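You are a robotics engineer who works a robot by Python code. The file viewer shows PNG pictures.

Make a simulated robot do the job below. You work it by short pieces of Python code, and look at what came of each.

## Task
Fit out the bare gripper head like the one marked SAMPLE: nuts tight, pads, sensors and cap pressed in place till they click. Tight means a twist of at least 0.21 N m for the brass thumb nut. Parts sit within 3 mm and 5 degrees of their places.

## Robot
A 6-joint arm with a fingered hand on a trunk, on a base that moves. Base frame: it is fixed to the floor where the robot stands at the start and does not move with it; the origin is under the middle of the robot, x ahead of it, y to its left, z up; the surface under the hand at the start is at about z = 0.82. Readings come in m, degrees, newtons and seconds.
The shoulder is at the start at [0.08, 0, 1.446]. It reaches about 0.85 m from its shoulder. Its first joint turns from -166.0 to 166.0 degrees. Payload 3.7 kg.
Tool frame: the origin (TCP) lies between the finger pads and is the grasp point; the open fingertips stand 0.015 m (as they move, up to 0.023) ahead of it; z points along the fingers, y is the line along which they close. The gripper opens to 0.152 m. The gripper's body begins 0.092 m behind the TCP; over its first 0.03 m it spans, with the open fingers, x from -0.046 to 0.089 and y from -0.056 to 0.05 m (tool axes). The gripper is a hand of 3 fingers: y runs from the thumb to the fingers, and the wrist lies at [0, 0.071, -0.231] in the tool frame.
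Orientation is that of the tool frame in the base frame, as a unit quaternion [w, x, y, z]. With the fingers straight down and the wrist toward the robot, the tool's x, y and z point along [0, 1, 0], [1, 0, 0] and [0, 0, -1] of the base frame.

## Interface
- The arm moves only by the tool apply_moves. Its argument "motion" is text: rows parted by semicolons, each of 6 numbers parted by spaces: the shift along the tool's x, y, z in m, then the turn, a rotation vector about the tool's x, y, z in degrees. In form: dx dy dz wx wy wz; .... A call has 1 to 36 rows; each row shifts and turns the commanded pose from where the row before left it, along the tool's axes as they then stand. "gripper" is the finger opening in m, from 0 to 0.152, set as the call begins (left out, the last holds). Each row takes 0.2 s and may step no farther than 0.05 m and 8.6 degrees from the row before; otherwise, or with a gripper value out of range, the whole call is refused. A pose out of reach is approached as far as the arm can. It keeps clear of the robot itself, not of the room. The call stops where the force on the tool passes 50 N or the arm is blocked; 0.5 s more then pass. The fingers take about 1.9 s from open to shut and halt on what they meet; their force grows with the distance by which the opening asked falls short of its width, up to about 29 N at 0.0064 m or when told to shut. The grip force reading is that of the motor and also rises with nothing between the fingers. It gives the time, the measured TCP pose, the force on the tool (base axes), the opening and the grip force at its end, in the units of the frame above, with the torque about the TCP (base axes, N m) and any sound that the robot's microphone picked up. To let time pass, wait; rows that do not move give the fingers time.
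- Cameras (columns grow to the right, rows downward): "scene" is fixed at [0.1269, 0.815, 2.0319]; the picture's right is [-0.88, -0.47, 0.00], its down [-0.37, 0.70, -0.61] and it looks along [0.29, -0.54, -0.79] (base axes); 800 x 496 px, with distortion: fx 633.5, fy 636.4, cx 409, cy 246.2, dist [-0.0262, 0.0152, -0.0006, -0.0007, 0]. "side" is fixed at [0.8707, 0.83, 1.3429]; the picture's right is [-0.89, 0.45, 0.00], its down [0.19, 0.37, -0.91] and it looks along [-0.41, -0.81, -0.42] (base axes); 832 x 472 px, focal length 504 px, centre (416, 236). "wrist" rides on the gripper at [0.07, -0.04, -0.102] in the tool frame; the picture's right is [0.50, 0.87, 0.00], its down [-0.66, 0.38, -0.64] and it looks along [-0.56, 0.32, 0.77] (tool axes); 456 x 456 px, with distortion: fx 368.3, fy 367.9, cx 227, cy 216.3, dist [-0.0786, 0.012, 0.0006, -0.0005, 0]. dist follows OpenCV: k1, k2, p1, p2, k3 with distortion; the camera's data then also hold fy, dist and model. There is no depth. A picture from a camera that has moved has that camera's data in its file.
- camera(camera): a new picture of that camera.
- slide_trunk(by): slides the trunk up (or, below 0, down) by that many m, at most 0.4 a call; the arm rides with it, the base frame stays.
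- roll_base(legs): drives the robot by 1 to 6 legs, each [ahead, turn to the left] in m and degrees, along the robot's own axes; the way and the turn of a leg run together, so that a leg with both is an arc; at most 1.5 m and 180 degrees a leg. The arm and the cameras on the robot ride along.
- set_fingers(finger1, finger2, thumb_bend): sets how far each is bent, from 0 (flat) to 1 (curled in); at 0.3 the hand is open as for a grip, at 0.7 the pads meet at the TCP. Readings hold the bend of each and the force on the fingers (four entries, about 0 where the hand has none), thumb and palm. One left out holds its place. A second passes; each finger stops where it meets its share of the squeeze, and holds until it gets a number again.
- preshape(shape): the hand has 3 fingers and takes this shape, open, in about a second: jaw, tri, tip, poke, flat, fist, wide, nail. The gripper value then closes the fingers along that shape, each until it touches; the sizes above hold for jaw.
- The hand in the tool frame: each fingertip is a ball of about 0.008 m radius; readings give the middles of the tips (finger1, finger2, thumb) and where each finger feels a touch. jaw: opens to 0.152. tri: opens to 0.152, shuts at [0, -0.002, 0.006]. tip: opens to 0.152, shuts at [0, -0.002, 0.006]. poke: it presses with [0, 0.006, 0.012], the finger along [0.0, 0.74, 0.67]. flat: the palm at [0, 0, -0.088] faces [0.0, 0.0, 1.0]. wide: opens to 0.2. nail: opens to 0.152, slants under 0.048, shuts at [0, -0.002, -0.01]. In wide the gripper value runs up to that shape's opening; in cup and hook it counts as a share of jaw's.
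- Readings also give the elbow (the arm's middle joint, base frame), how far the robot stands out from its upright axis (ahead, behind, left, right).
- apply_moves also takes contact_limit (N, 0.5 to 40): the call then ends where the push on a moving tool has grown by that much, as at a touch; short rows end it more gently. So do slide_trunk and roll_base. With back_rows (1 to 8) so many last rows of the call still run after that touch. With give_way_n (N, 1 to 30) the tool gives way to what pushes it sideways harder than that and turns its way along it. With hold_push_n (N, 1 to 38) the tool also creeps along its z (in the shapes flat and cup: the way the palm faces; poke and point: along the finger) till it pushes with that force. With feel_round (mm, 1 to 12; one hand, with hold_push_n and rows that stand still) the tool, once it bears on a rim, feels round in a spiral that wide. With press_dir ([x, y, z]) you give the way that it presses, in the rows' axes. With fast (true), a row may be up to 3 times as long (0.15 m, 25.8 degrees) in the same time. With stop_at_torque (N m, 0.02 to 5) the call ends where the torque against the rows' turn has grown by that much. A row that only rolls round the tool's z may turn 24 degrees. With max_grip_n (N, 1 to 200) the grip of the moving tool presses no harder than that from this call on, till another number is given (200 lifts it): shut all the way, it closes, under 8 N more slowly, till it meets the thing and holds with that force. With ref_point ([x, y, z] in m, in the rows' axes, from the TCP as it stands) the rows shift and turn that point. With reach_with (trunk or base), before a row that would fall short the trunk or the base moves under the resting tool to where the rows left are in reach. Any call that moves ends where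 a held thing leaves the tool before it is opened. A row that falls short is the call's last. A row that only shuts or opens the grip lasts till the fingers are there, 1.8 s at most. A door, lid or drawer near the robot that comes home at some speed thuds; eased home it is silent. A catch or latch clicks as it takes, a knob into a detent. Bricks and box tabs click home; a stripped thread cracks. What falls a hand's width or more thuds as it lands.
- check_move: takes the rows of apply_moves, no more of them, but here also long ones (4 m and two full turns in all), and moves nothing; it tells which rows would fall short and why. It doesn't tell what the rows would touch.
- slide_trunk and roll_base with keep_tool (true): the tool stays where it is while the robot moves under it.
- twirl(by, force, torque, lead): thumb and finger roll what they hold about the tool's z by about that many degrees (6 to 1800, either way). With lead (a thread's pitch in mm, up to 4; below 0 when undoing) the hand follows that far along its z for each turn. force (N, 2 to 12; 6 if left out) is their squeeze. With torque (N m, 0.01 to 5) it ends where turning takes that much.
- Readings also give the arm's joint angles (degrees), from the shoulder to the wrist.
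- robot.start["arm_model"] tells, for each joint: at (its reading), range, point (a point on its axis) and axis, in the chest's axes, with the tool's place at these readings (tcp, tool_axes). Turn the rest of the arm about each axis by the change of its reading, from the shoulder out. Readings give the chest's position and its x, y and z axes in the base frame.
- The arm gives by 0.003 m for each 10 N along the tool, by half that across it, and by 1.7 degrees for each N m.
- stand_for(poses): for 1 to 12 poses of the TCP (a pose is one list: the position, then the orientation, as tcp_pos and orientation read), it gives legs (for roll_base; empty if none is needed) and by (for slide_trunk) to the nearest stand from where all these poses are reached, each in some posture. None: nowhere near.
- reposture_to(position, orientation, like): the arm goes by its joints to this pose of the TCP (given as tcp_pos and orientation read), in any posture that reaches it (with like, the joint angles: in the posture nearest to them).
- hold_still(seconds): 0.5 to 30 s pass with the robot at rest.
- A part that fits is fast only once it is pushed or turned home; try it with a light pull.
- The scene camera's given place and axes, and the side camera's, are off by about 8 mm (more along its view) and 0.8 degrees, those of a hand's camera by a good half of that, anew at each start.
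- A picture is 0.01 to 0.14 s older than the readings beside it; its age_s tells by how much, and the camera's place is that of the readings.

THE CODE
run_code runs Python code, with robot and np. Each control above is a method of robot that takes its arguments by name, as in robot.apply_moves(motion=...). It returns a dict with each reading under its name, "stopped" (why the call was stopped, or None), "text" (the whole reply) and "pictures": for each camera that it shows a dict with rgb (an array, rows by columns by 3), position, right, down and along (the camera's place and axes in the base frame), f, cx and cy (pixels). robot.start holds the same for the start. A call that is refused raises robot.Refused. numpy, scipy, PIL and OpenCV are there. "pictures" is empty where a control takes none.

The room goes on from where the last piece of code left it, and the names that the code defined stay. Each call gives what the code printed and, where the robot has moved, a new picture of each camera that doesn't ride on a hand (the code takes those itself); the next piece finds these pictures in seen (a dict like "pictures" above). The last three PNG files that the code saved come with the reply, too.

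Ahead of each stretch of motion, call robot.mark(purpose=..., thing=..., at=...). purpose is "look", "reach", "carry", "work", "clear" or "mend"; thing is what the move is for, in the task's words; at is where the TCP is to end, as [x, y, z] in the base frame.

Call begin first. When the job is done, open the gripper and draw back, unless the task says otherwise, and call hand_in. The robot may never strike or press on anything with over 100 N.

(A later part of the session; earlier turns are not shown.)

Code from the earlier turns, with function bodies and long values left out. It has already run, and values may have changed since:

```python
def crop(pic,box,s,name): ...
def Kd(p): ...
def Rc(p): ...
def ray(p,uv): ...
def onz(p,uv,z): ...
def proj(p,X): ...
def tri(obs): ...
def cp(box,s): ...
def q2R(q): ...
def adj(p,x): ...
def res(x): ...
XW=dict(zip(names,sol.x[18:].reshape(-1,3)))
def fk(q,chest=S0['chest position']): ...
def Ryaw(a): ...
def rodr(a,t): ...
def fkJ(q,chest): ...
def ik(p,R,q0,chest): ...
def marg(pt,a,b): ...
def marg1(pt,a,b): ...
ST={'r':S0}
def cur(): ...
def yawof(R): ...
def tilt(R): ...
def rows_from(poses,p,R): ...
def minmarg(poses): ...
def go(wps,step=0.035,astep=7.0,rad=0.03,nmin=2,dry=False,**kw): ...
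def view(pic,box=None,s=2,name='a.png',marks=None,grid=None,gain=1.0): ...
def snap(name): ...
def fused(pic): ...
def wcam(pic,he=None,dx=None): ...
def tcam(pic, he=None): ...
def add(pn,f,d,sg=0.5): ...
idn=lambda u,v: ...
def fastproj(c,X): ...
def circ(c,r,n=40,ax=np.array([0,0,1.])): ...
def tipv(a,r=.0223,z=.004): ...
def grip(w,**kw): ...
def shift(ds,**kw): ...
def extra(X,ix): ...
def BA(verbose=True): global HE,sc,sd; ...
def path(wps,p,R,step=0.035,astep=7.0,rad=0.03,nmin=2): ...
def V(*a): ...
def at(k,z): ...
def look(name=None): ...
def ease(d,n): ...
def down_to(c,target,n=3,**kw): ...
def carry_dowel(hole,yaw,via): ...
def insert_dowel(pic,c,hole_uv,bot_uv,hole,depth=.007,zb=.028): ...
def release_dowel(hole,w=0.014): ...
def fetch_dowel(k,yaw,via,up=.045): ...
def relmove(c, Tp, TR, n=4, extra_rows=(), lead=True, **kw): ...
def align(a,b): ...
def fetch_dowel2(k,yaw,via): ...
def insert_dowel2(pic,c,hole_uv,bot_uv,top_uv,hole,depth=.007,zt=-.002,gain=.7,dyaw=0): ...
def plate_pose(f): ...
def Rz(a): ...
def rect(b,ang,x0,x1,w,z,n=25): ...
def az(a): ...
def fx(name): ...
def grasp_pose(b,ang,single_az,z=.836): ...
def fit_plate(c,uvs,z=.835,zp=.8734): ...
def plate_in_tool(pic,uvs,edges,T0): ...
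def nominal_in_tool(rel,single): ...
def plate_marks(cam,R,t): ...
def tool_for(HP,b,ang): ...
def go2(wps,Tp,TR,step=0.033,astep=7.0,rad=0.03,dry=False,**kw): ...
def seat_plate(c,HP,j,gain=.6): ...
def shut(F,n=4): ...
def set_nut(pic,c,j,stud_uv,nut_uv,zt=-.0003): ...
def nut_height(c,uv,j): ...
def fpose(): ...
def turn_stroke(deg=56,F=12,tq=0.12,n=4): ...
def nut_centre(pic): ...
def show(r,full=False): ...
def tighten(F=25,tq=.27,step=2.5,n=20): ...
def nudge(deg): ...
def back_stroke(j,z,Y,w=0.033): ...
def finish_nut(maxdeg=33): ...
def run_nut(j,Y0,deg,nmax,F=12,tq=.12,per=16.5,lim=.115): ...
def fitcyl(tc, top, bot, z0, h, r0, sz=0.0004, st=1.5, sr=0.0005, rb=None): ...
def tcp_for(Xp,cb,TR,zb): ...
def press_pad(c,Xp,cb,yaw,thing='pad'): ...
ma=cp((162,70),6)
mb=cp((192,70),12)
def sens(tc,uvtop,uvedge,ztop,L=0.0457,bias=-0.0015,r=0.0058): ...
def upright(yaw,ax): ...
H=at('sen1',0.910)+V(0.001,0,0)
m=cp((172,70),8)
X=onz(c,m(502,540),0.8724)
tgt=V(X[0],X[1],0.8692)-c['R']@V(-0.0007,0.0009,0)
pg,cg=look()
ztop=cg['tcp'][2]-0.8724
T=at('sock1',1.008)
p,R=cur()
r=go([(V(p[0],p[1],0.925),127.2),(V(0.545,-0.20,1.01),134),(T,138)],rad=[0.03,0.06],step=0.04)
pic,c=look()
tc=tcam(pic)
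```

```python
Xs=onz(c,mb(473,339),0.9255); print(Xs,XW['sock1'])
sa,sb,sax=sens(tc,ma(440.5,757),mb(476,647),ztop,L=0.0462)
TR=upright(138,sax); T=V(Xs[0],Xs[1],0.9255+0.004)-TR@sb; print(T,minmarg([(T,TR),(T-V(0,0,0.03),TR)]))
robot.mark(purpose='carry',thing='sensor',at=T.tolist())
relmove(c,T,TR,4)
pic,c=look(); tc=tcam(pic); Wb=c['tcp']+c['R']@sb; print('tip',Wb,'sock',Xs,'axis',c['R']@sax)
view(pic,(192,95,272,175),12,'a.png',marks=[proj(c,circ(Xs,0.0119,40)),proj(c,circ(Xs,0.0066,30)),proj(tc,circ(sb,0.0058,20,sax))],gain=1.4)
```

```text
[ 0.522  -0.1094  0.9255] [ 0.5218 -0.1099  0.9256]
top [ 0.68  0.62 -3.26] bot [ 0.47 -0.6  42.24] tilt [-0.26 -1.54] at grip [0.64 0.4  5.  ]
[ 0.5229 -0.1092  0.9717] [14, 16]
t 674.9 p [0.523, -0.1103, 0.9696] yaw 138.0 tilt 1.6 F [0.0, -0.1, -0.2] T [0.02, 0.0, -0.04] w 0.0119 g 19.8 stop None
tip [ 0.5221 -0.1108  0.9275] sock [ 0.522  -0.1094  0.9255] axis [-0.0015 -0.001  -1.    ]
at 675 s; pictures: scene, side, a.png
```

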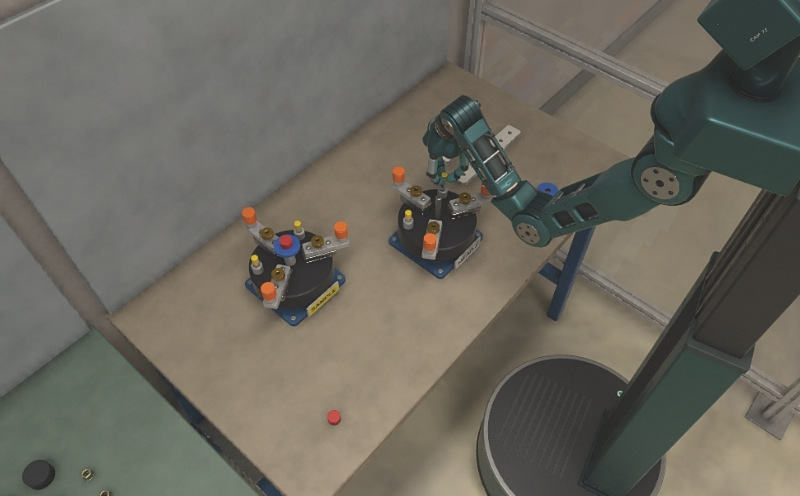

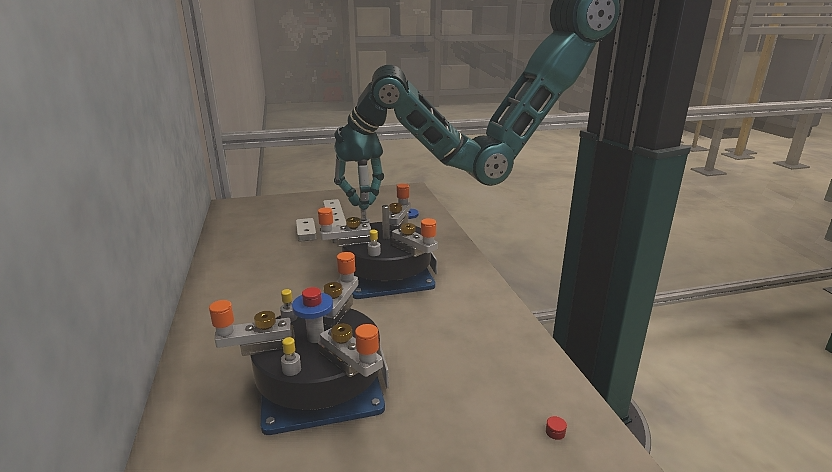

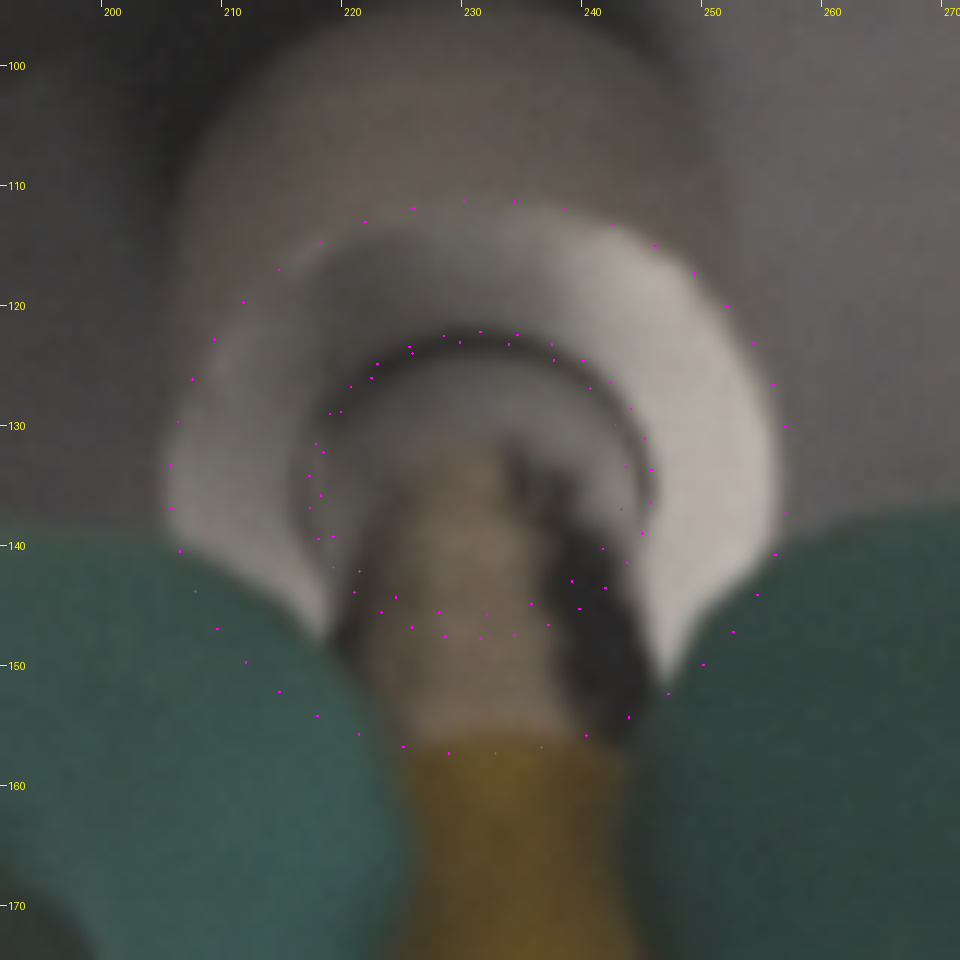

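```python
robot.mark(purpose='work',thing='sensor',at=[c['tcp'][0],c['tcp'][1]+0.001,0.948])
r=shift([V(0,0.0011,-0.0004),V(0,0,-0.0024)]+[V(0,0,-0.0032)]*4,contact_limit=5)
z1=fpose()['tcp'][2]; print(z1)
if not r['stopped']:
    d=z1-0.9412
    r=shift([V(0,0,-d/4)]*4,contact_limit=25); z2=fpose()['tcp'][2]; print(z2,z2-(z1-d))
    if r.get('heard')=='snap' and not r['stopped']:
        u=z2-(z1-d)+0.0039
        r=shift([V(0,0,u*.38),V(0,0,u*.38),V(0,0,u*.24)]); print(fpose()['tcp'])
pic,c=look()
view(pic,(172,105,292,225),8,'a.png',gain=1.4)
```

```text
t 676.6 p [0.5243, -0.1099, 0.9559] yaw 138.0 tilt 1.6 F [-0.1, 0.3, -0.8] T [0.01, 0.05, 0.04] w 0.0119 g 20.0 stop None
0.956068695733289
t 677.9 p [0.5241, -0.1113, 0.9468] yaw 138.2 tilt 1.1 F [-1.9, 4.4, 13.1] T [0.01, 0.03, -0.02] w 0.0123 g 28.9 stop None
    {'heard': 'snap'}
0.9470716784192654 0.0058716784192653915
t 679.0 p [0.5229, -0.1084, 0.9483] yaw 138.0 tilt 1.5 F [1.9, 3.1, -5.8] T [0.03, -0.02, 0.01] w 0.0123 g 28.5 stop None
[ 0.5235 -0.1093  0.9484]
at 679 s; pictures: scene, side, a.png
```

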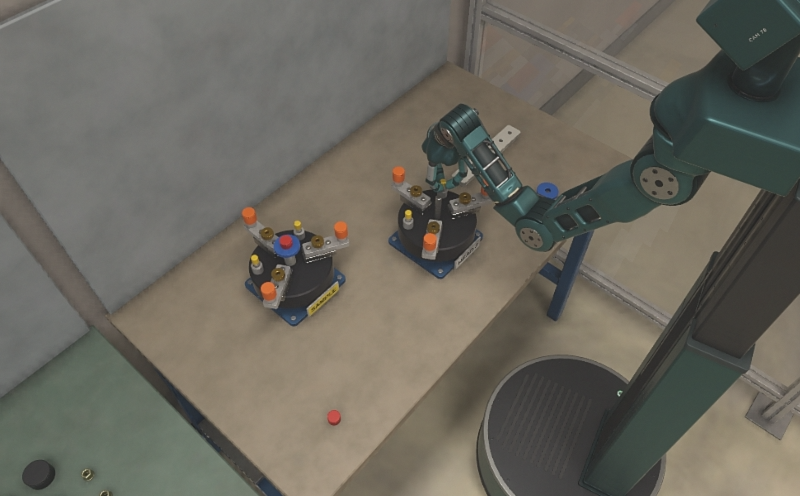

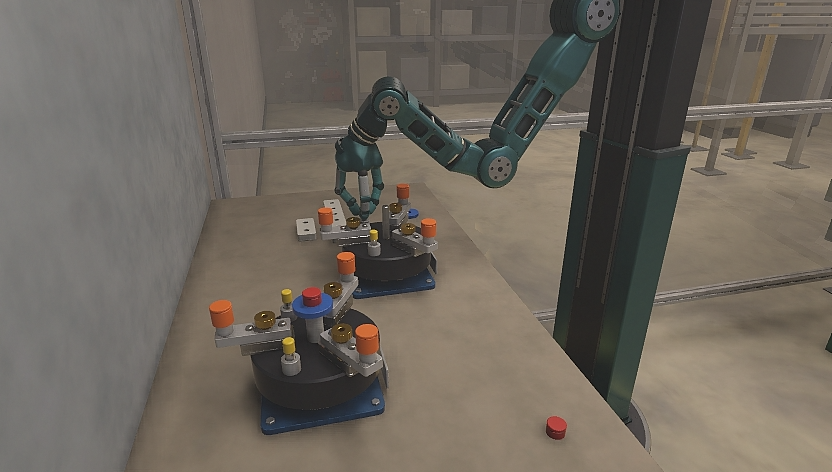

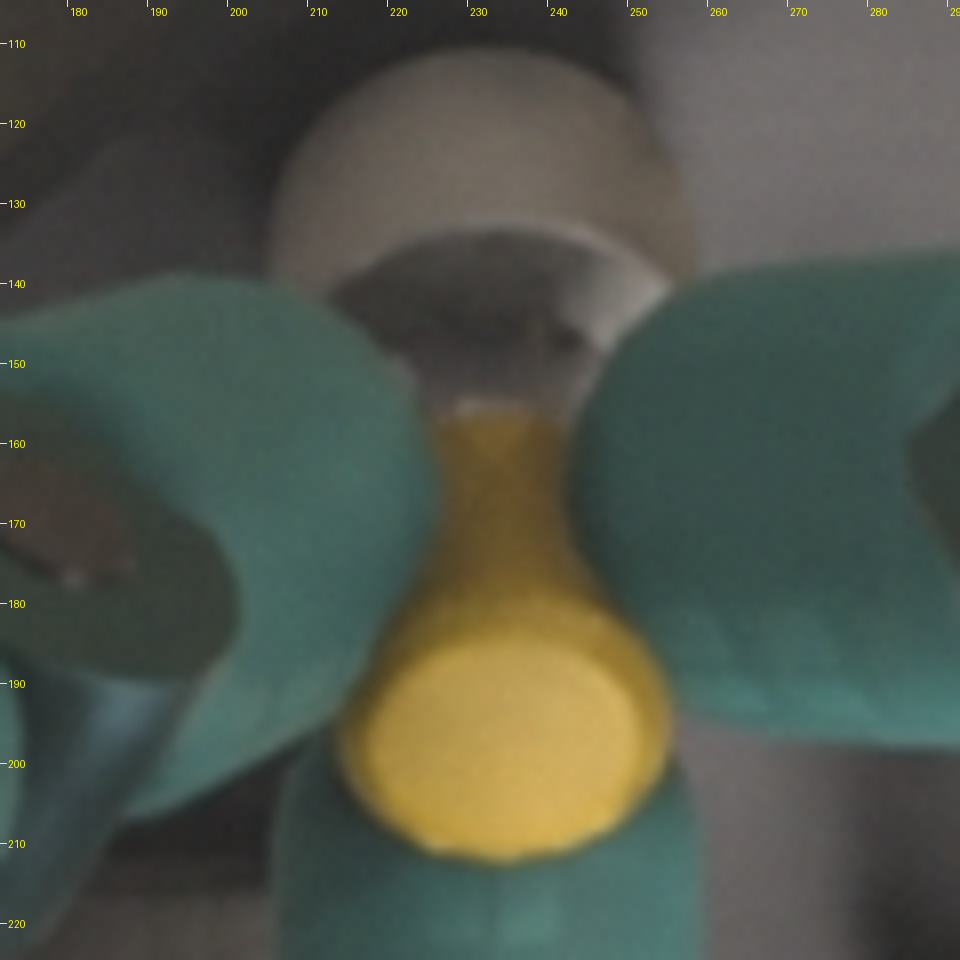

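```python
for ch in [1.36,1.40,1.42,1.44,1.46]:
    print('chest',ch)
    for nm,pt in [('spacer',at('spacer',0.87)),('disc',at('disc',0.835)),('post',at('post',1.062)),('post2',at('post',1.03)),('postl',at('post',0.955))]:
        print('  ',nm,[(y,round(marg1(pt,y,[0,0,ch]))) for y in ([70,80,90,100,110,120,130] if nm in('spacer','disc') else [108,120,130,140,150,160,170])])
s=fx('side'); S=XW['S_cap']; uv=proj(s,S)[0]
view(s,(uv[0]-40,uv[1]-15,uv[0]+40,uv[1]+65),12,'a.png',marks=[proj(s,circ(V(S[0],S[1],z),r,40)) for z,r in [(0.9823,0.013),(0.9665,0.025),(0.958,0.025),(0.907,0.011)]],gain=1.1)
uv=proj(s,XW['disc'])[0]
view(s,(uv[0]-20,uv[1]-20,uv[0]+20,uv[1]+20),20,'b.png',marks=[proj(s,circ(at('disc',z),r,40)) for z,r in [(0.83,0.025),(0.821,0.025)]],gain=1.1)
```

```text
chest 1.36
   spacer [(70, 12), (80, 18), (90, 23), (100, 28), (110, 27), (120, 17), (130, 6)]
   disc [(70, 28), (80, 33), (90, 35), (100, 24), (110, 13), (120, 0), (130, -12)]
   post [(108, -8), (120, -4), (130, -2), (140, 0), (150, 2), (160, 1), (170, -5)]
   post2 [(108, -4), (120, 0), (130, 3), (140, 6), (150, 8), (160, 2), (170, -5)]
   postl [(108, 6), (120, 12), (130, 16), (140, 19), (150, 14), (160, 5), (170, -4)]
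chest 1.4
   spacer [(70, 19), (80, 24), (90, 30), (100, 36), (110, 31), (120, 20), (130, 7)]
   disc [(70, 35), (80, 41), (90, 39), (100, 28), (110, 15), (120, 1), (130, -13)]
   post [(108, -3), (120, 1), (130, 5), (140, 7), (150, 9), (160, 2), (170, -5)]
   post2 [(108, 1), (120, 6), (130, 10), (140, 13), (150, 12), (160, 4), (170, -4)]
   postl [(108, 12), (120, 18), (130, 22), (140, 26), (150, 16), (160, 7), (170, -3)]
chest 1.42
   spacer [(70, 22), (80, 28), (90, 34), (100, 39), (110, 33), (120, 21), (130, 8)]
   disc [(70, 38), (80, 44), (90, 42), (100, 30), (110, 16), (120, 2), (130, -13)]
   post [(108, 0), (120, 4), (130, 8), (140, 11), (150, 11), (160, 3), (170, -5)]
   post2 [(108, 4), (120, 9), (130, 13), (140, 16), (150, 13), (160, 5), (170, -4)]
   postl [(108, 15), (120, 21), (130, 26), (140, 28), (150, 18), (160, 7), (170, -3)]
chest 1.44
   spacer [(70, 25), (80, 31), (90, 37), (100, 43), (110, 35), (120, 23), (130, 9)]
   disc [(70, 42), (80, 48), (90, 44), (100, 32), (110, 18), (120, 3), (130, -13)]
   post [(108, 2), (120, 7), (130, 11), (140, 14), (150, 12), (160, 4), (170, -4)]
   post2 [(108, 7), (120, 12), (130, 16), (140, 20), (150, 14), (160, 5), (170, -4)]
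   postl [(108, 18), (120, 24), (130, 29), (140, 29), (150, 19), (160, 8), (170, -3)]
chest 1.46
   spacer [(70, 29), (80, 35), (90, 41), (100, 47), (110, 37), (120, 24), (130, 10)]
   disc [(70, 46), (80, 52), (90, 47), (100, 34), (110, 20), (120, 3), (130, -14)]
   post [(108, 5), (120, 10), (130, 14), (140, 18), (150, 14), (160, 5), (170, -4)]
   post2 [(108, 10), (120, 16), (130, 20), (140, 23), (150, 16), (160, 6), (170, -4)]
   postl [(108, 21), (120, 28), (130, 33), (140, 31), (150, 20), (160, 9), (170, -3)]
at 679 s; pictures: a.png, b.png
```

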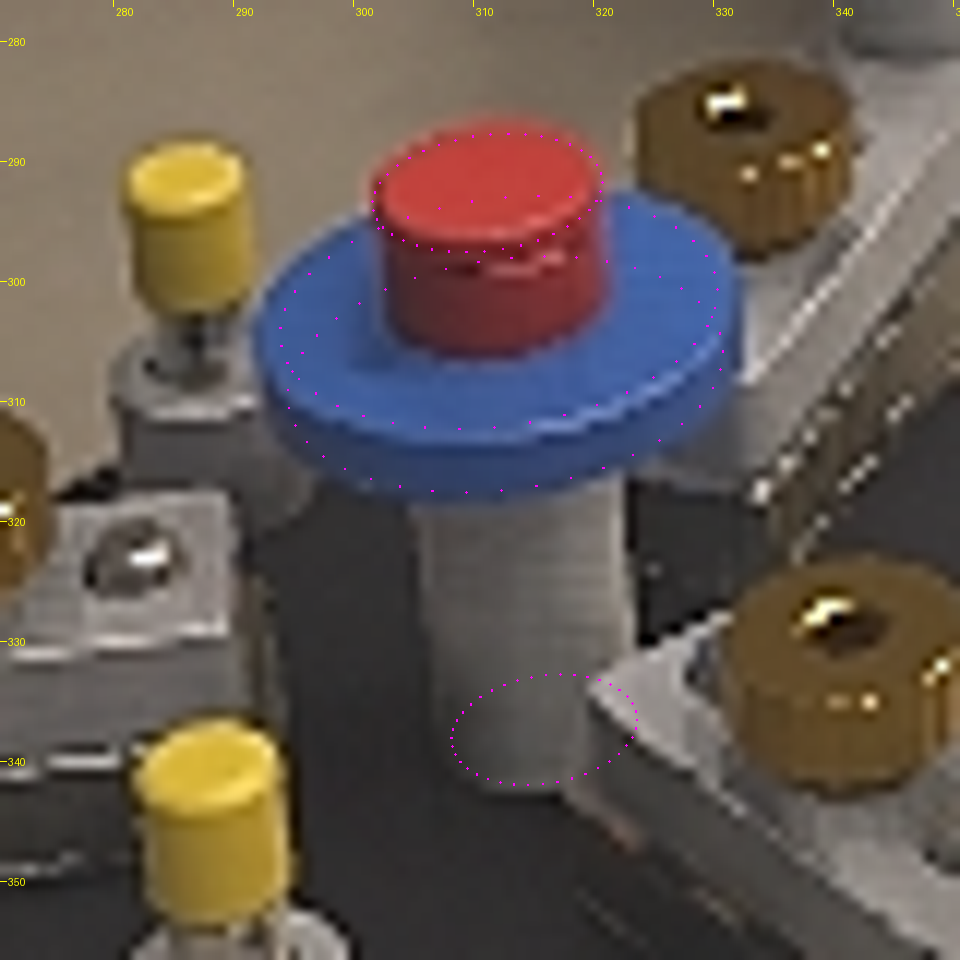

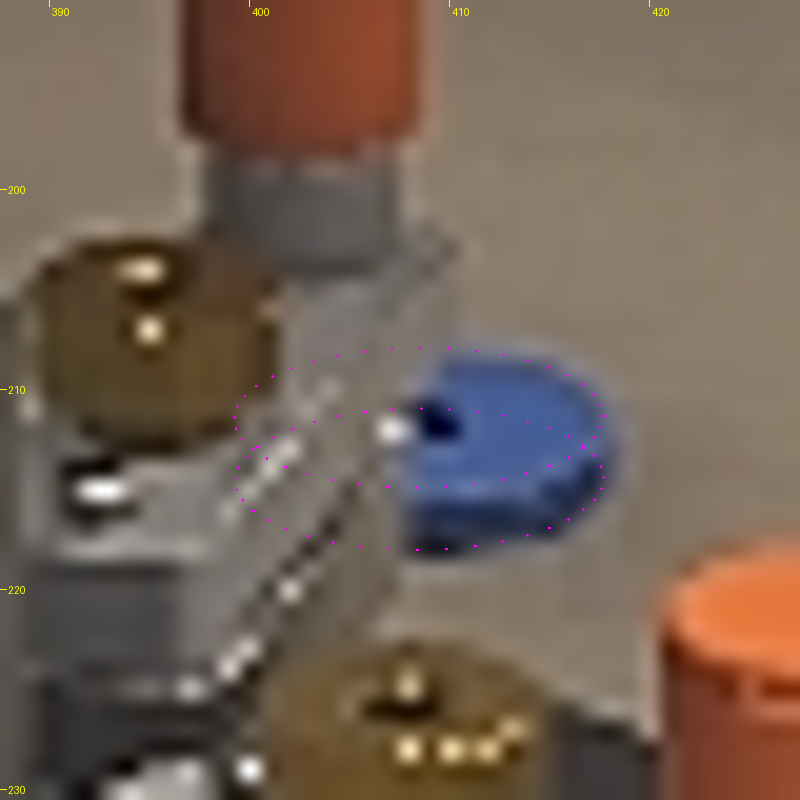

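```python
p,R=cur()
robot.mark(purpose='clear',thing='sensor',at=[p[0],p[1],p[2]+0.115])
grip(0.042)
show(robot.slide_trunk(by=0.115)); print(ST['r']['chest position'])
H=at('spacer',0.912)
robot.mark(purpose='reach',thing='spacer',at=H.tolist())
go([(V(H[0]+0.008,H[1]+0.004,1.02),110),(H,106)],rad=[0.06],step=0.04)
pic,c=look(); print(c['tcp'],yawof(c['R']))
view(pic,(162,60,302,200),7,'a.png',marks=[proj(c,circ(XW['spacer'],0.012)),proj(c,XW['spacer']),proj(c,circ(at('spacer',0.8215),0.012))],gain=1.3)
view(pic,None,2,'b.png',gain=1.3)
```

```text
t 681.1 p [0.5226, -0.1081, 0.948] yaw 138.0 tilt 1.5 F [0.4, 0.2, 0.3] T [-0.01, -0.02, 0.02] w 0.0423 g 0.0 stop None
t 683.1 p [0.5233, -0.1118, 1.0626] yaw 138.2 tilt 1.5 F [-0.3, -0.1, -0.3] T [-0.01, -0.02, 0.01] w 0.0429 g 0.0 stop None
[0.0005, 0.0003, 1.4418]
t 685.7 p [0.3736, -0.2262, 0.9124] yaw 106.1 tilt 0.1 F [0.0, -0.6, 0.3] T [0.0, -0.02, -0.03] w 0.0429 g 0.2 stop None
[ 0.3737 -0.2268  0.913 ] 106.05131189037681
at 686 s; pictures: scene, side, a.png, b.png
```

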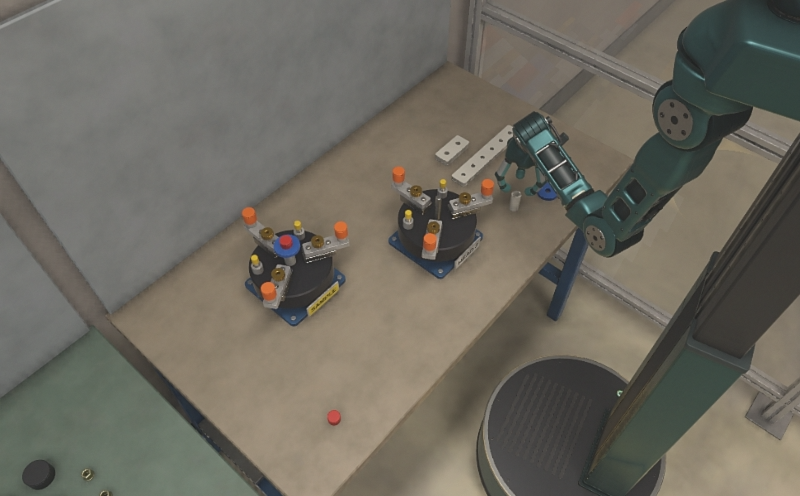

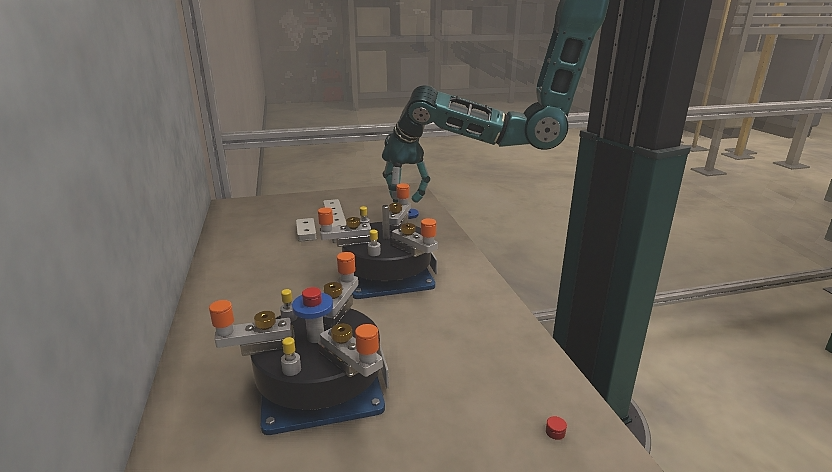

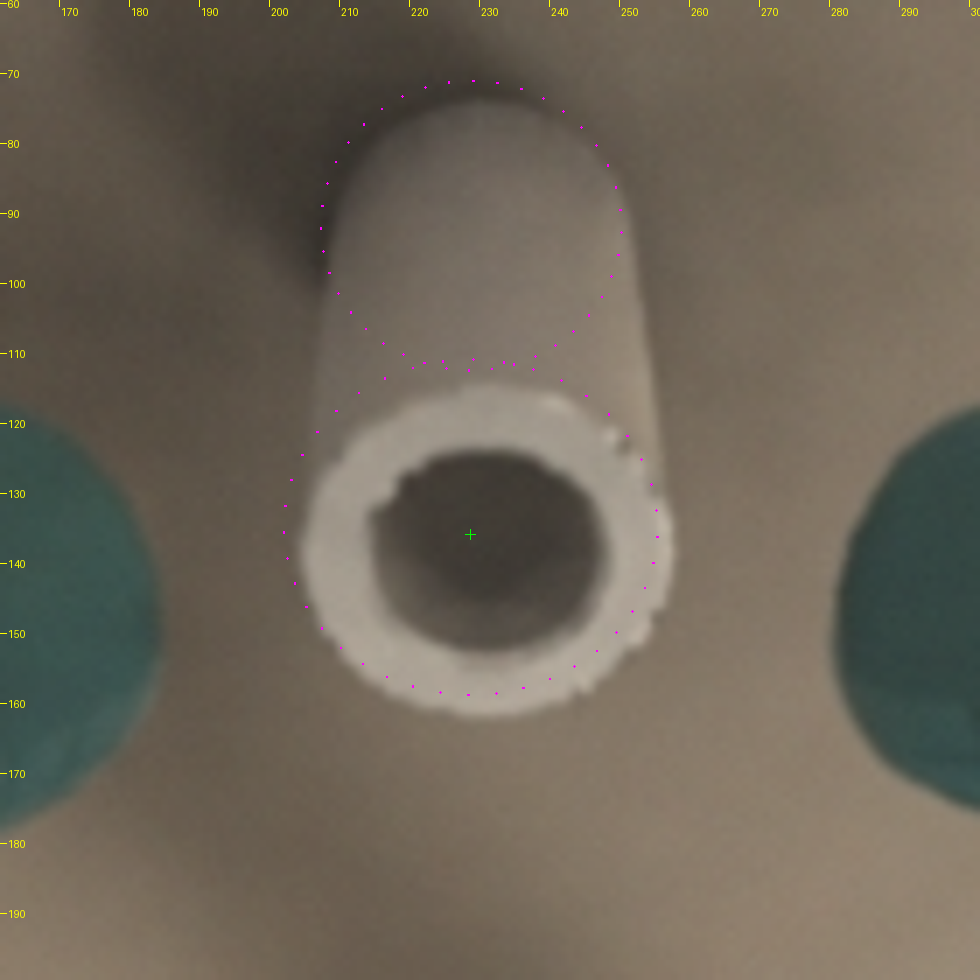

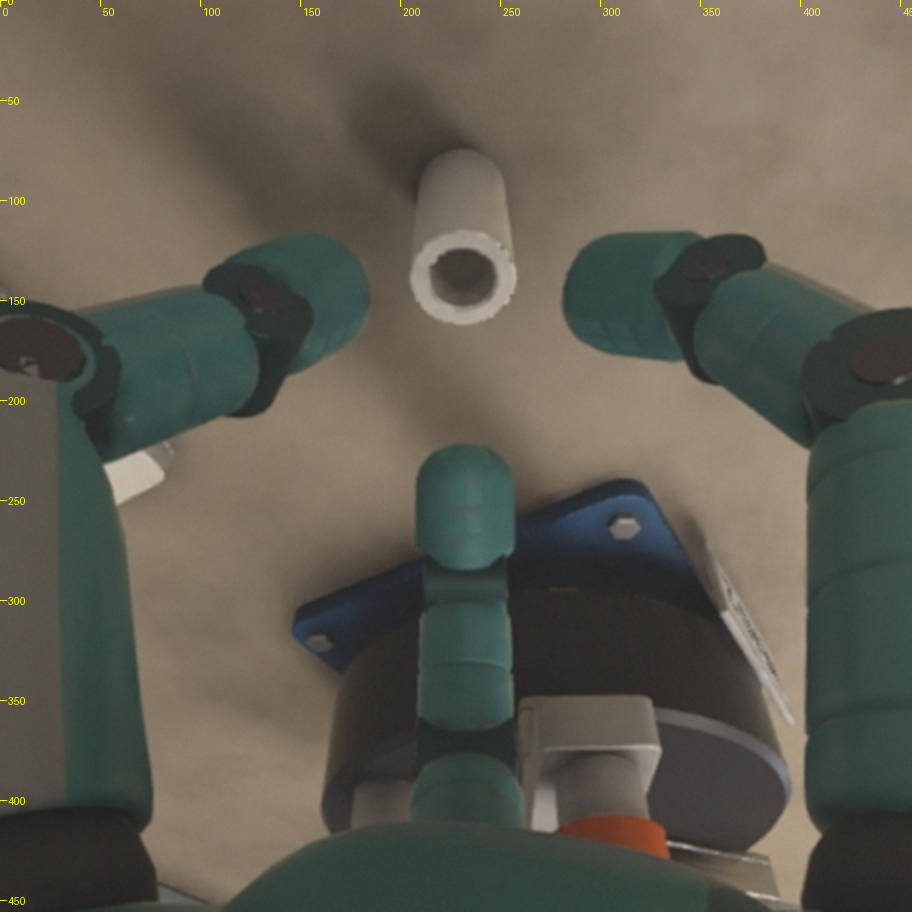

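```python
m=cp((162,60),7)
X=onz(c,m(488,553),0.8727); print(X)
tgt=V(X[0],X[1],0.8700)
robot.mark(purpose='reach',thing='spacer',at=tgt.tolist())
down_to(c,tgt,4)
r=shut(12,4); print(r['touch']); assert r['finger_force']>7 and 0.019<r['width']<0.027
pg,cg=look(); print(cg['tcp']); ztop=cg['tcp'][2]-0.8727
view(pg,(162,90,302,230),7,'c.png',marks=[proj(tcam(pg),circ(V(0,0,ztop),0.012)),proj(tcam(pg),circ(V(0,0,ztop+0.0512),0.012))],gain=1.4)
T=at('post',1.064)
robot.mark(purpose='carry',thing='spacer',at=T.tolist())
p,R=cur()
r=go([(V(p[0]+0.003,p[1],1.02),110),(V(0.42,-0.16,1.066),122),(T,138)],rad=[0.05,0.05],step=0.04)
print(r['fingertips'],r['touch'])
pic,c=look(); print(c['tcp'],yawof(c['R']),tilt(c['R']))
tc=tcam(pic)
view(pic,(162,70,322,230),6,'a.png',marks=[proj(c,circ(XW['post'],0.007,30)),proj(c,XW['post'])],gain=1.4)
view(pic,(192,70,272,150),12,'b.png',gain=1.4)
```

```text
[ 0.3741 -0.2268  0.8727]
t 687.0 p [0.3739, -0.228, 0.869] yaw 106.2 tilt 0.2 F [0.1, -1.0, -0.3] T [-0.01, 0.0, -0.03] w 0.0429 g 0.0 stop None
t 688.9 p [0.3739, -0.228, 0.8691] yaw 106.1 tilt 0.3 F [-0.7, 0.3, -0.2] T [0.01, -0.01, -0.01] w 0.0194 g 12.1 stop None
[[0.0153, 0.0093, 0.0056], [-0.0145, 0.008, 0.0061], [0.0, -0.0176, 0.0054]] [10.8, 10.3, 0.1, 0.1, 10.6, 0.0]
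[[0.0111, 0.0062, 0.005], [-0.0107, 0.0051, 0.0058], [-0.0002, -0.0123, 0.0059]]
[ 0.3746 -0.2272  0.8695]
t 691.9 p [0.5025, -0.0402, 1.065] yaw 137.6 tilt 0.0 F [0.1, 0.5, 0.2] T [-0.02, 0.0, -0.02] w 0.0195 g 12.5 stop None
[[0.0153, 0.0093, 0.0056], [-0.0145, 0.008, 0.0061], [0.0, -0.0176, 0.0054]] [[0.0099, 0.006, 0.0071], [-0.0093, 0.0058, 0.0054], [0.0007, -0.0122, 0.0057]]
[ 0.5024 -0.0401  1.065 ] 137.65721751080386 0.04353893649584202
at 692 s; pictures: scene, side, c.png, a.png, b.png
```

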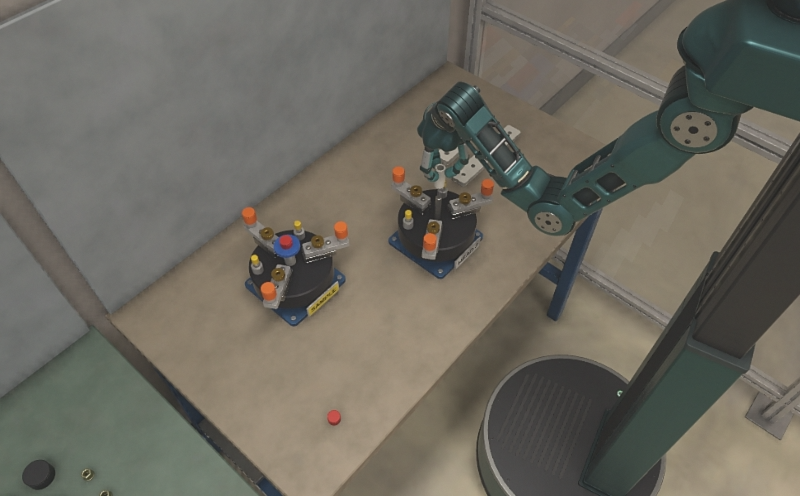

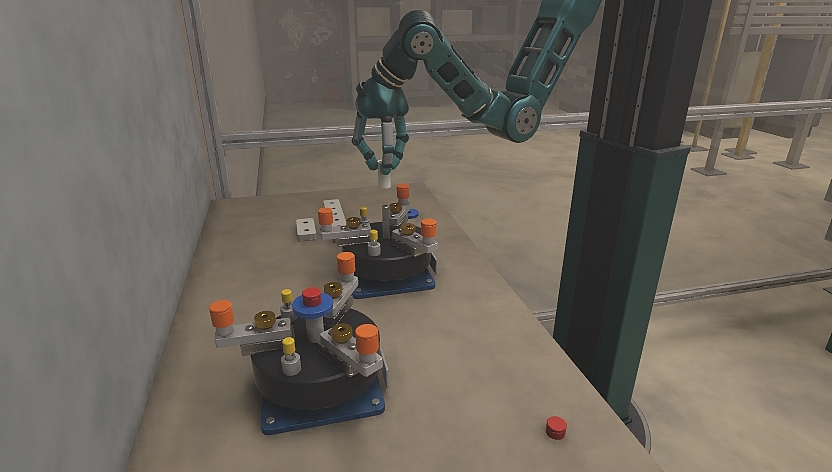

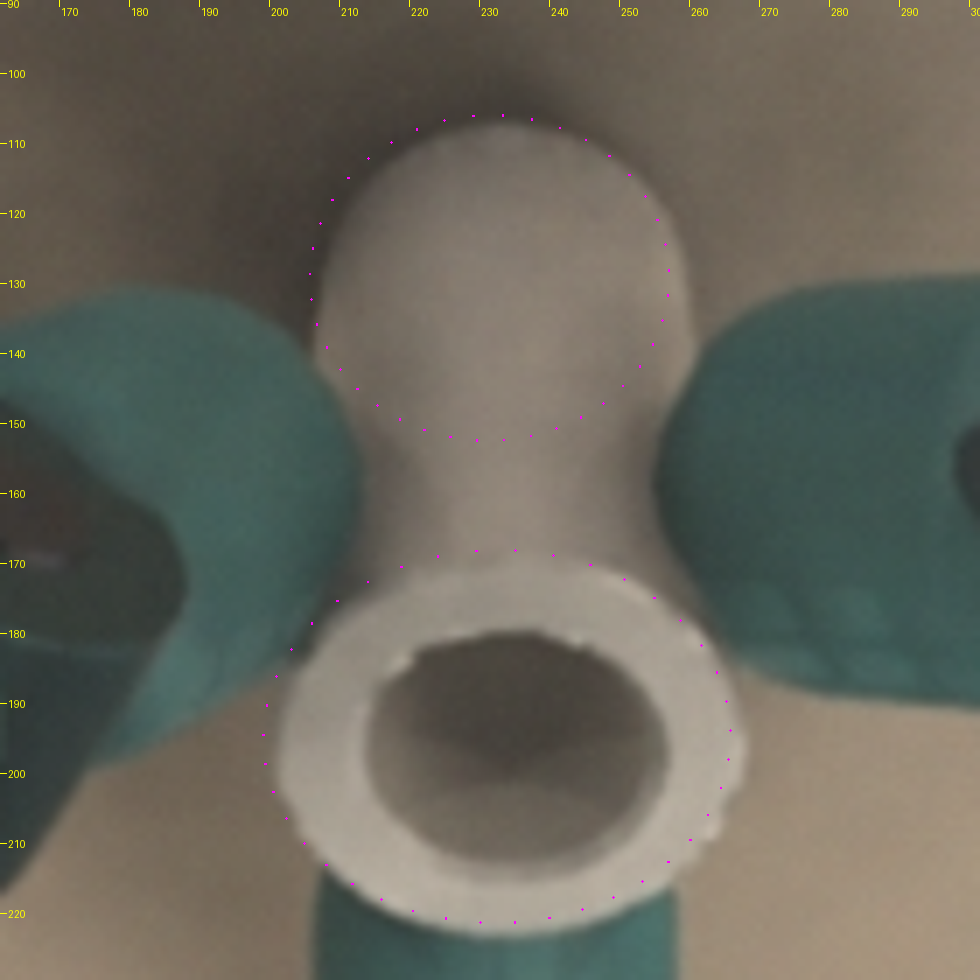

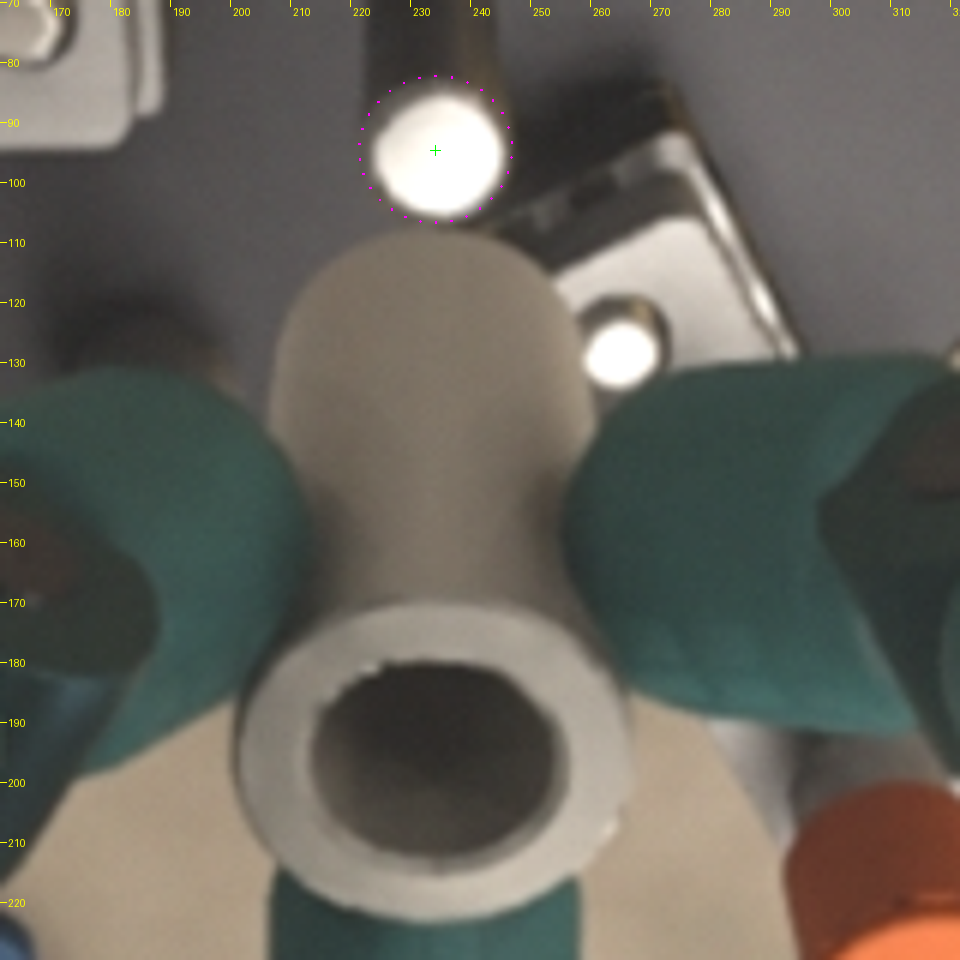

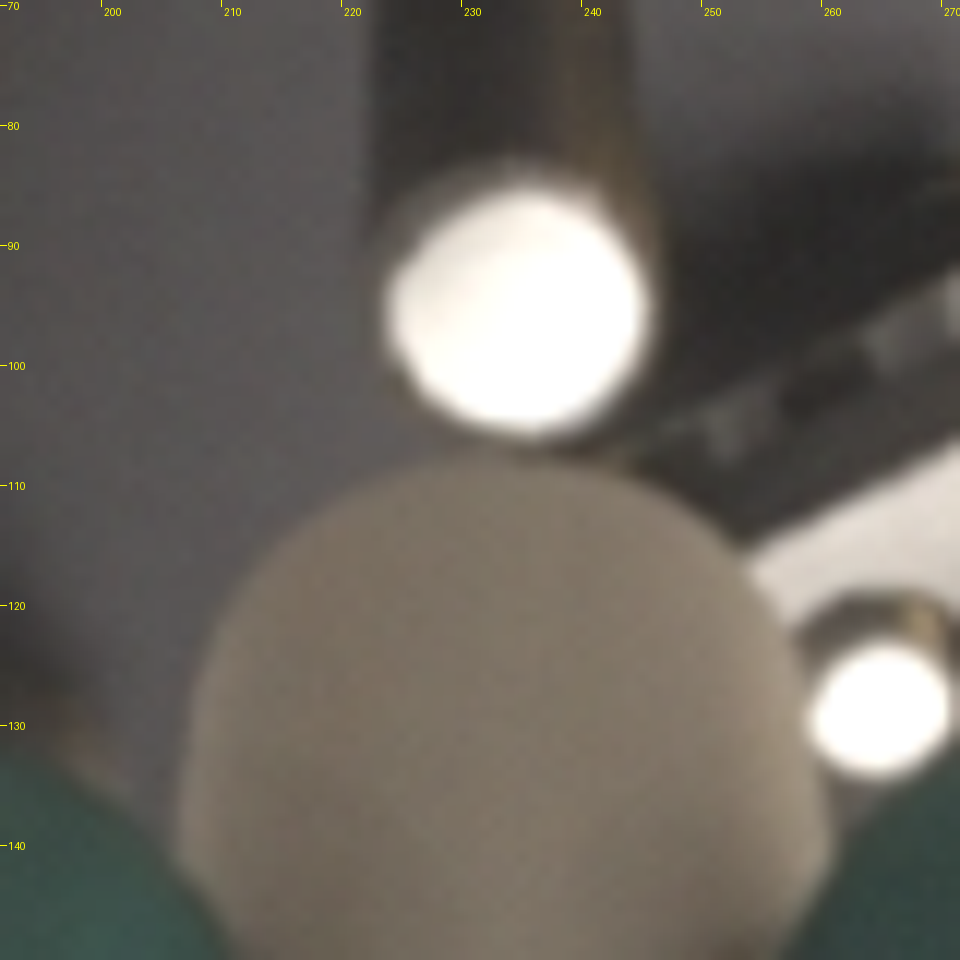

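```python
top=[ma(*q) for q in [(435,603),(435,922),(237,762),(637,758),(300,880),(575,875)]]
bot=[mb(*q) for q in [(505,455),(300,525),(715,530),(200,690),(812,690)]]
ct,cb,ax,rr=fitcyl(tc,top,bot,ztop-0.001,0.0512,0.012,sr=0.0001)
Xp=onz(c,mb(517,310),0.9773); print(Xp,XW['post'])
TR=upright(138,ax); T=V(Xp[0],Xp[1],0.9773+0.004)-TR@cb; print(T)
robot.mark(purpose='carry',thing='spacer',at=T.tolist())
relmove(c,T,TR,4)
pic,c=look(); tc=tcam(pic); Wb=c['tcp']+c['R']@cb; print('bottom',Wb,'post',Xp,'axis',c['R']@ax)
view(pic,(182,50,282,150),9,'a.png',marks=[proj(c,circ(V(Xp[0],Xp[1],0.907),0.007,30)),proj(c,circ(Xp,0.007,30)),proj(tc,circ(cb,rr,30,ax))],gain=1.8)
```

```text
top [ 0.18  0.6  -4.12] bot [ 0.28  0.96 47.07] tilt [0.11 0.4 ] r 11.96 res [-0.2  0.1 -0.5  0.1  0.1 -0.7 -0.2  0.2 -0.3  0.2  0.7  0.3  0.1  0.3 -0.4]
[ 0.5002 -0.0407  0.9773] [ 0.5003 -0.0411  0.9773]
[ 0.5008 -0.041   1.0284]
t 693.1 p [0.4989, -0.041, 1.026] yaw 138.3 tilt 0.1 F [0.8, 0.2, 0.6] T [0.0, 0.0, 0.03] w 0.0195 g 11.8 stop None
bottom [ 0.4987 -0.0398  0.9804] post [ 0.5002 -0.0407  0.9773] axis [-0.0063  0.0043 -1.    ]
at 693 s; pictures: scene, side, a.png
```

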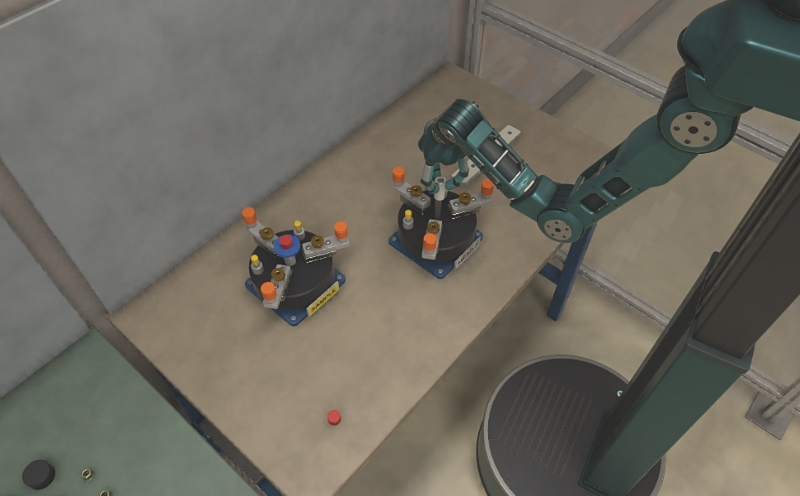

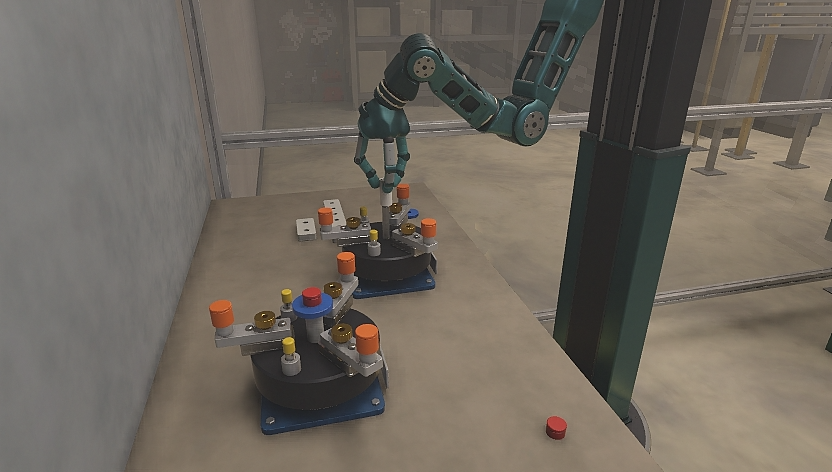

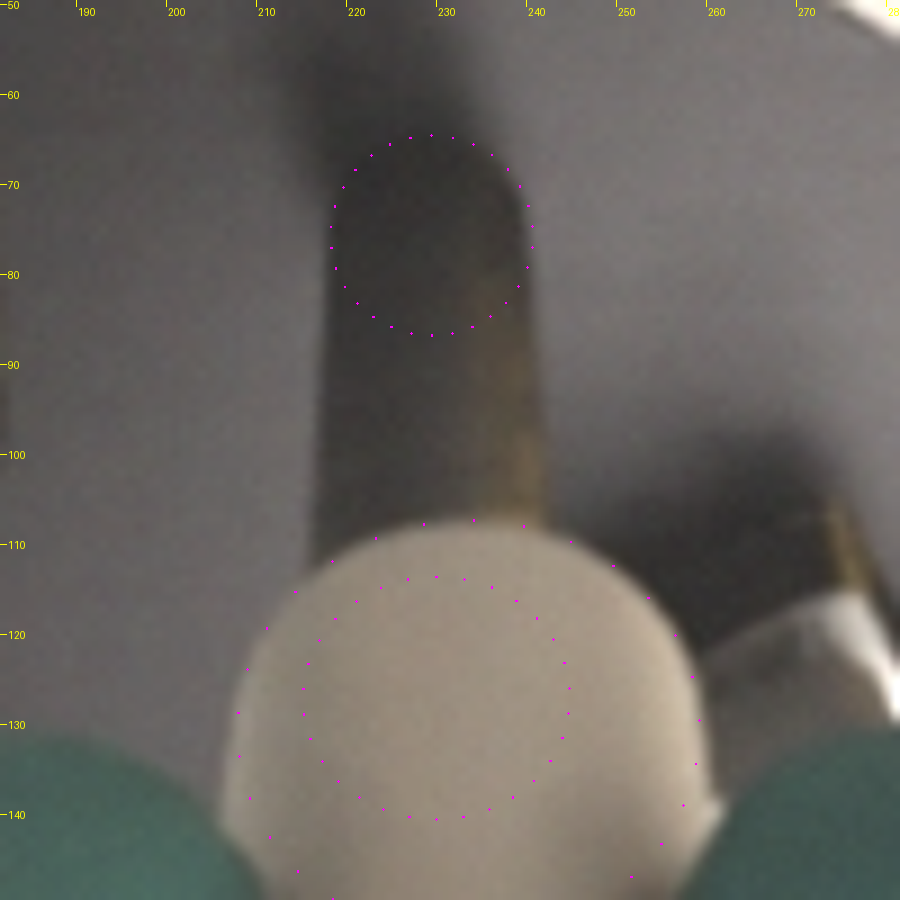

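```python
robot.mark(purpose='carry',thing='spacer',at=[0.5008,-0.041,0.954])
r=shift([V(0.0017,-0.0007,-0.0005),V(0,0,-0.003),V(0,0,-0.004)]+[V(0,0,-0.005)]*13+[V(0,0,-0.0025)]*2,contact_limit=5)
pic,c=look(); Wb=c['tcp']+c['R']@cb; print(c['tcp'],'bottom',Wb)
view(pic,(152,80,312,240),6,'a.png',marks=[proj(tc,circ(ct,rr,30,ax)),proj(tc,circ(cb,rr,30,ax))],gain=1.5)
```

```text
t 697.2 p [0.5016, -0.0422, 0.9516] yaw 138.3 tilt 0.2 F [-1.8, 2.9, 2.3] T [0.02, 0.0, 0.05] w 0.0213 g 11.8 stop None
[ 0.5016 -0.0407  0.9519] bottom [ 0.5008 -0.0402  0.9048]
at 697 s; pictures: scene, side, a.png
```

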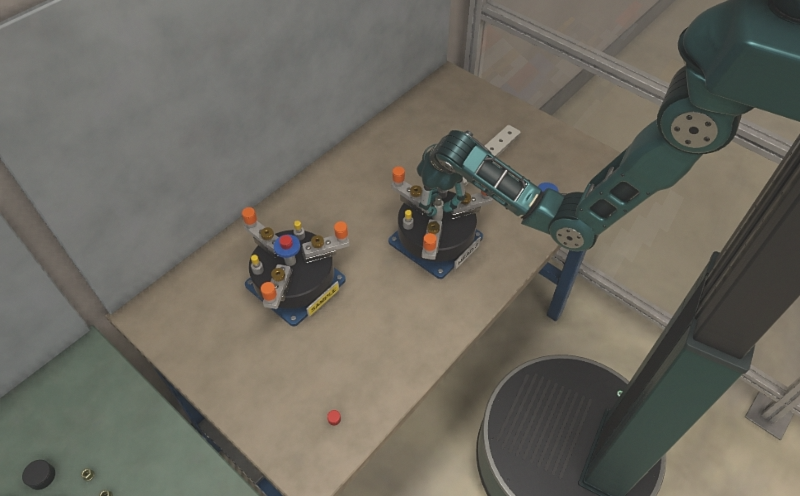

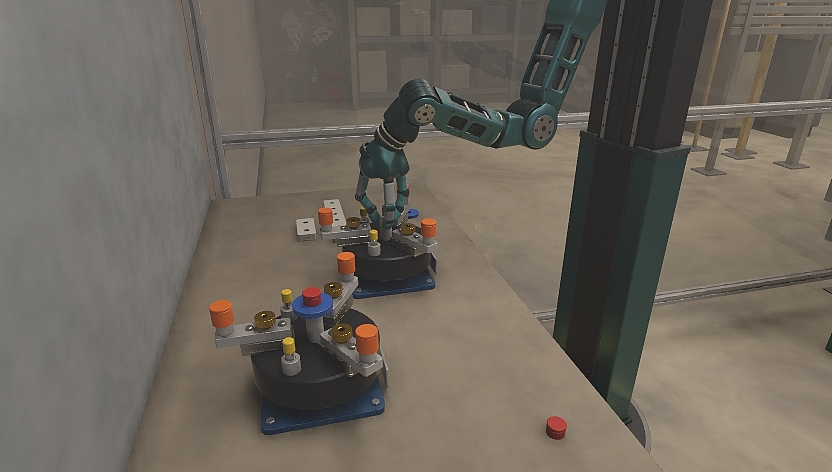

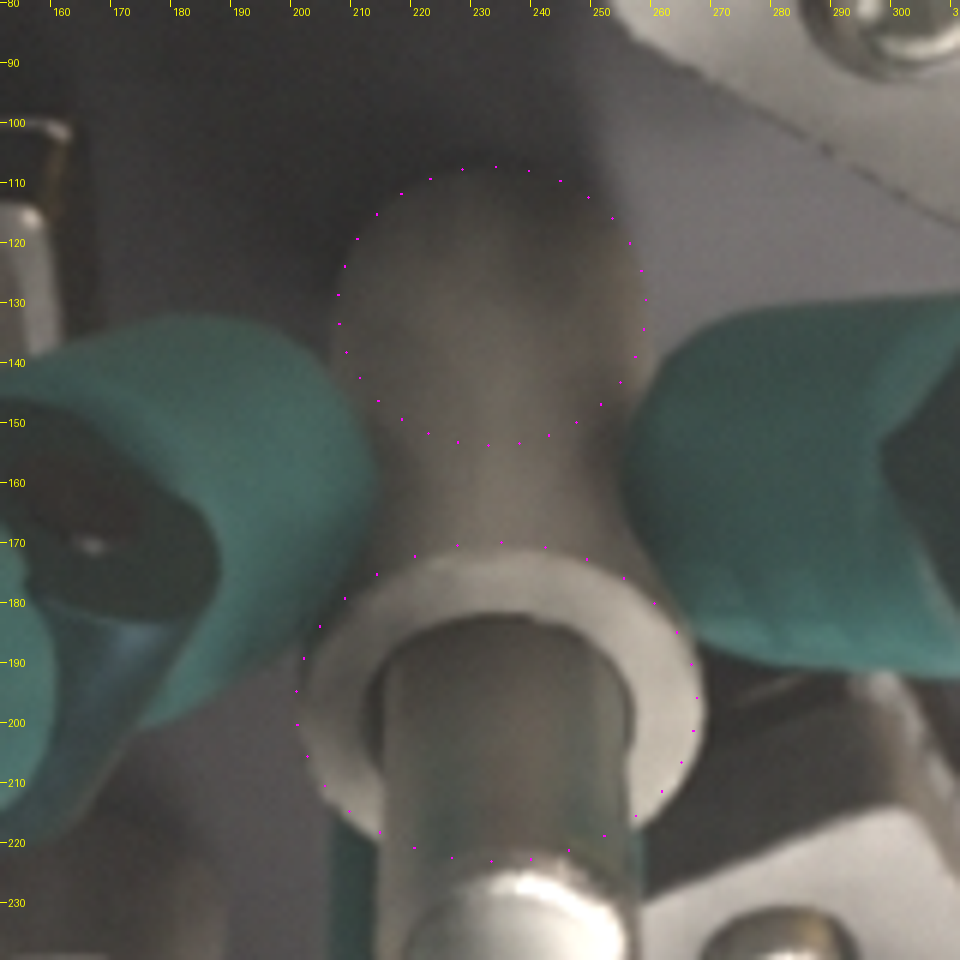

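```python
p,R=cur()
robot.mark(purpose='clear',thing='spacer',at=[p[0],p[1],1.015])
grip(0.034)
shift(ease([0,0,0.062],4))
H=at('disc',0.878)
robot.mark(purpose='reach',thing='disc',at=H.tolist())
p,R=cur()
r=go([(V(0.42,-0.17,1.035),118),(V(H[0]+0.012,H[1]+0.02,0.97),98),(H,95)],rad=[0.06,0.06],step=0.04,gripper=0.072)
print(r['fingertips'])
pic,c=look(); print(c['tcp'],yawof(c['R']))
view(pic,(142,40,322,220),5,'a.png',marks=[proj(c,circ(XW['disc'],0.0275,60)),proj(c,XW['disc']),proj(c,circ(at('disc',0.8215),0.0275,60))],gain=1.3)
view(pic,None,2,'b.png',gain=1.3)
```

```text
t 698.7 p [0.5022, -0.0427, 0.9524] yaw 138.3 tilt 0.1 F [-0.3, 0.8, 0.1] T [0.0, 0.0, 0.0] w 0.0342 g 0.0 stop None
t 699.9 p [0.5002, -0.041, 1.0121] yaw 138.3 tilt 0.2 F [-0.1, -0.8, 0.7] T [-0.01, -0.01, 0.01] w 0.0347 g 0.0 stop None
t 703.1 p [0.3181, -0.3179, 0.8782] yaw 94.9 tilt 0.2 F [-0.4, 1.0, -0.3] T [0.01, 0.01, 0.02] w 0.072 g 0.0 stop None
[[0.0379, 0.0232, 0.006], [-0.0381, 0.0228, 0.0062], [0.0002, -0.0437, 0.0059]]
[ 0.3175 -0.3178  0.8781] 94.91618977058829
at 703 s; pictures: scene, side, a.png, b.png
```

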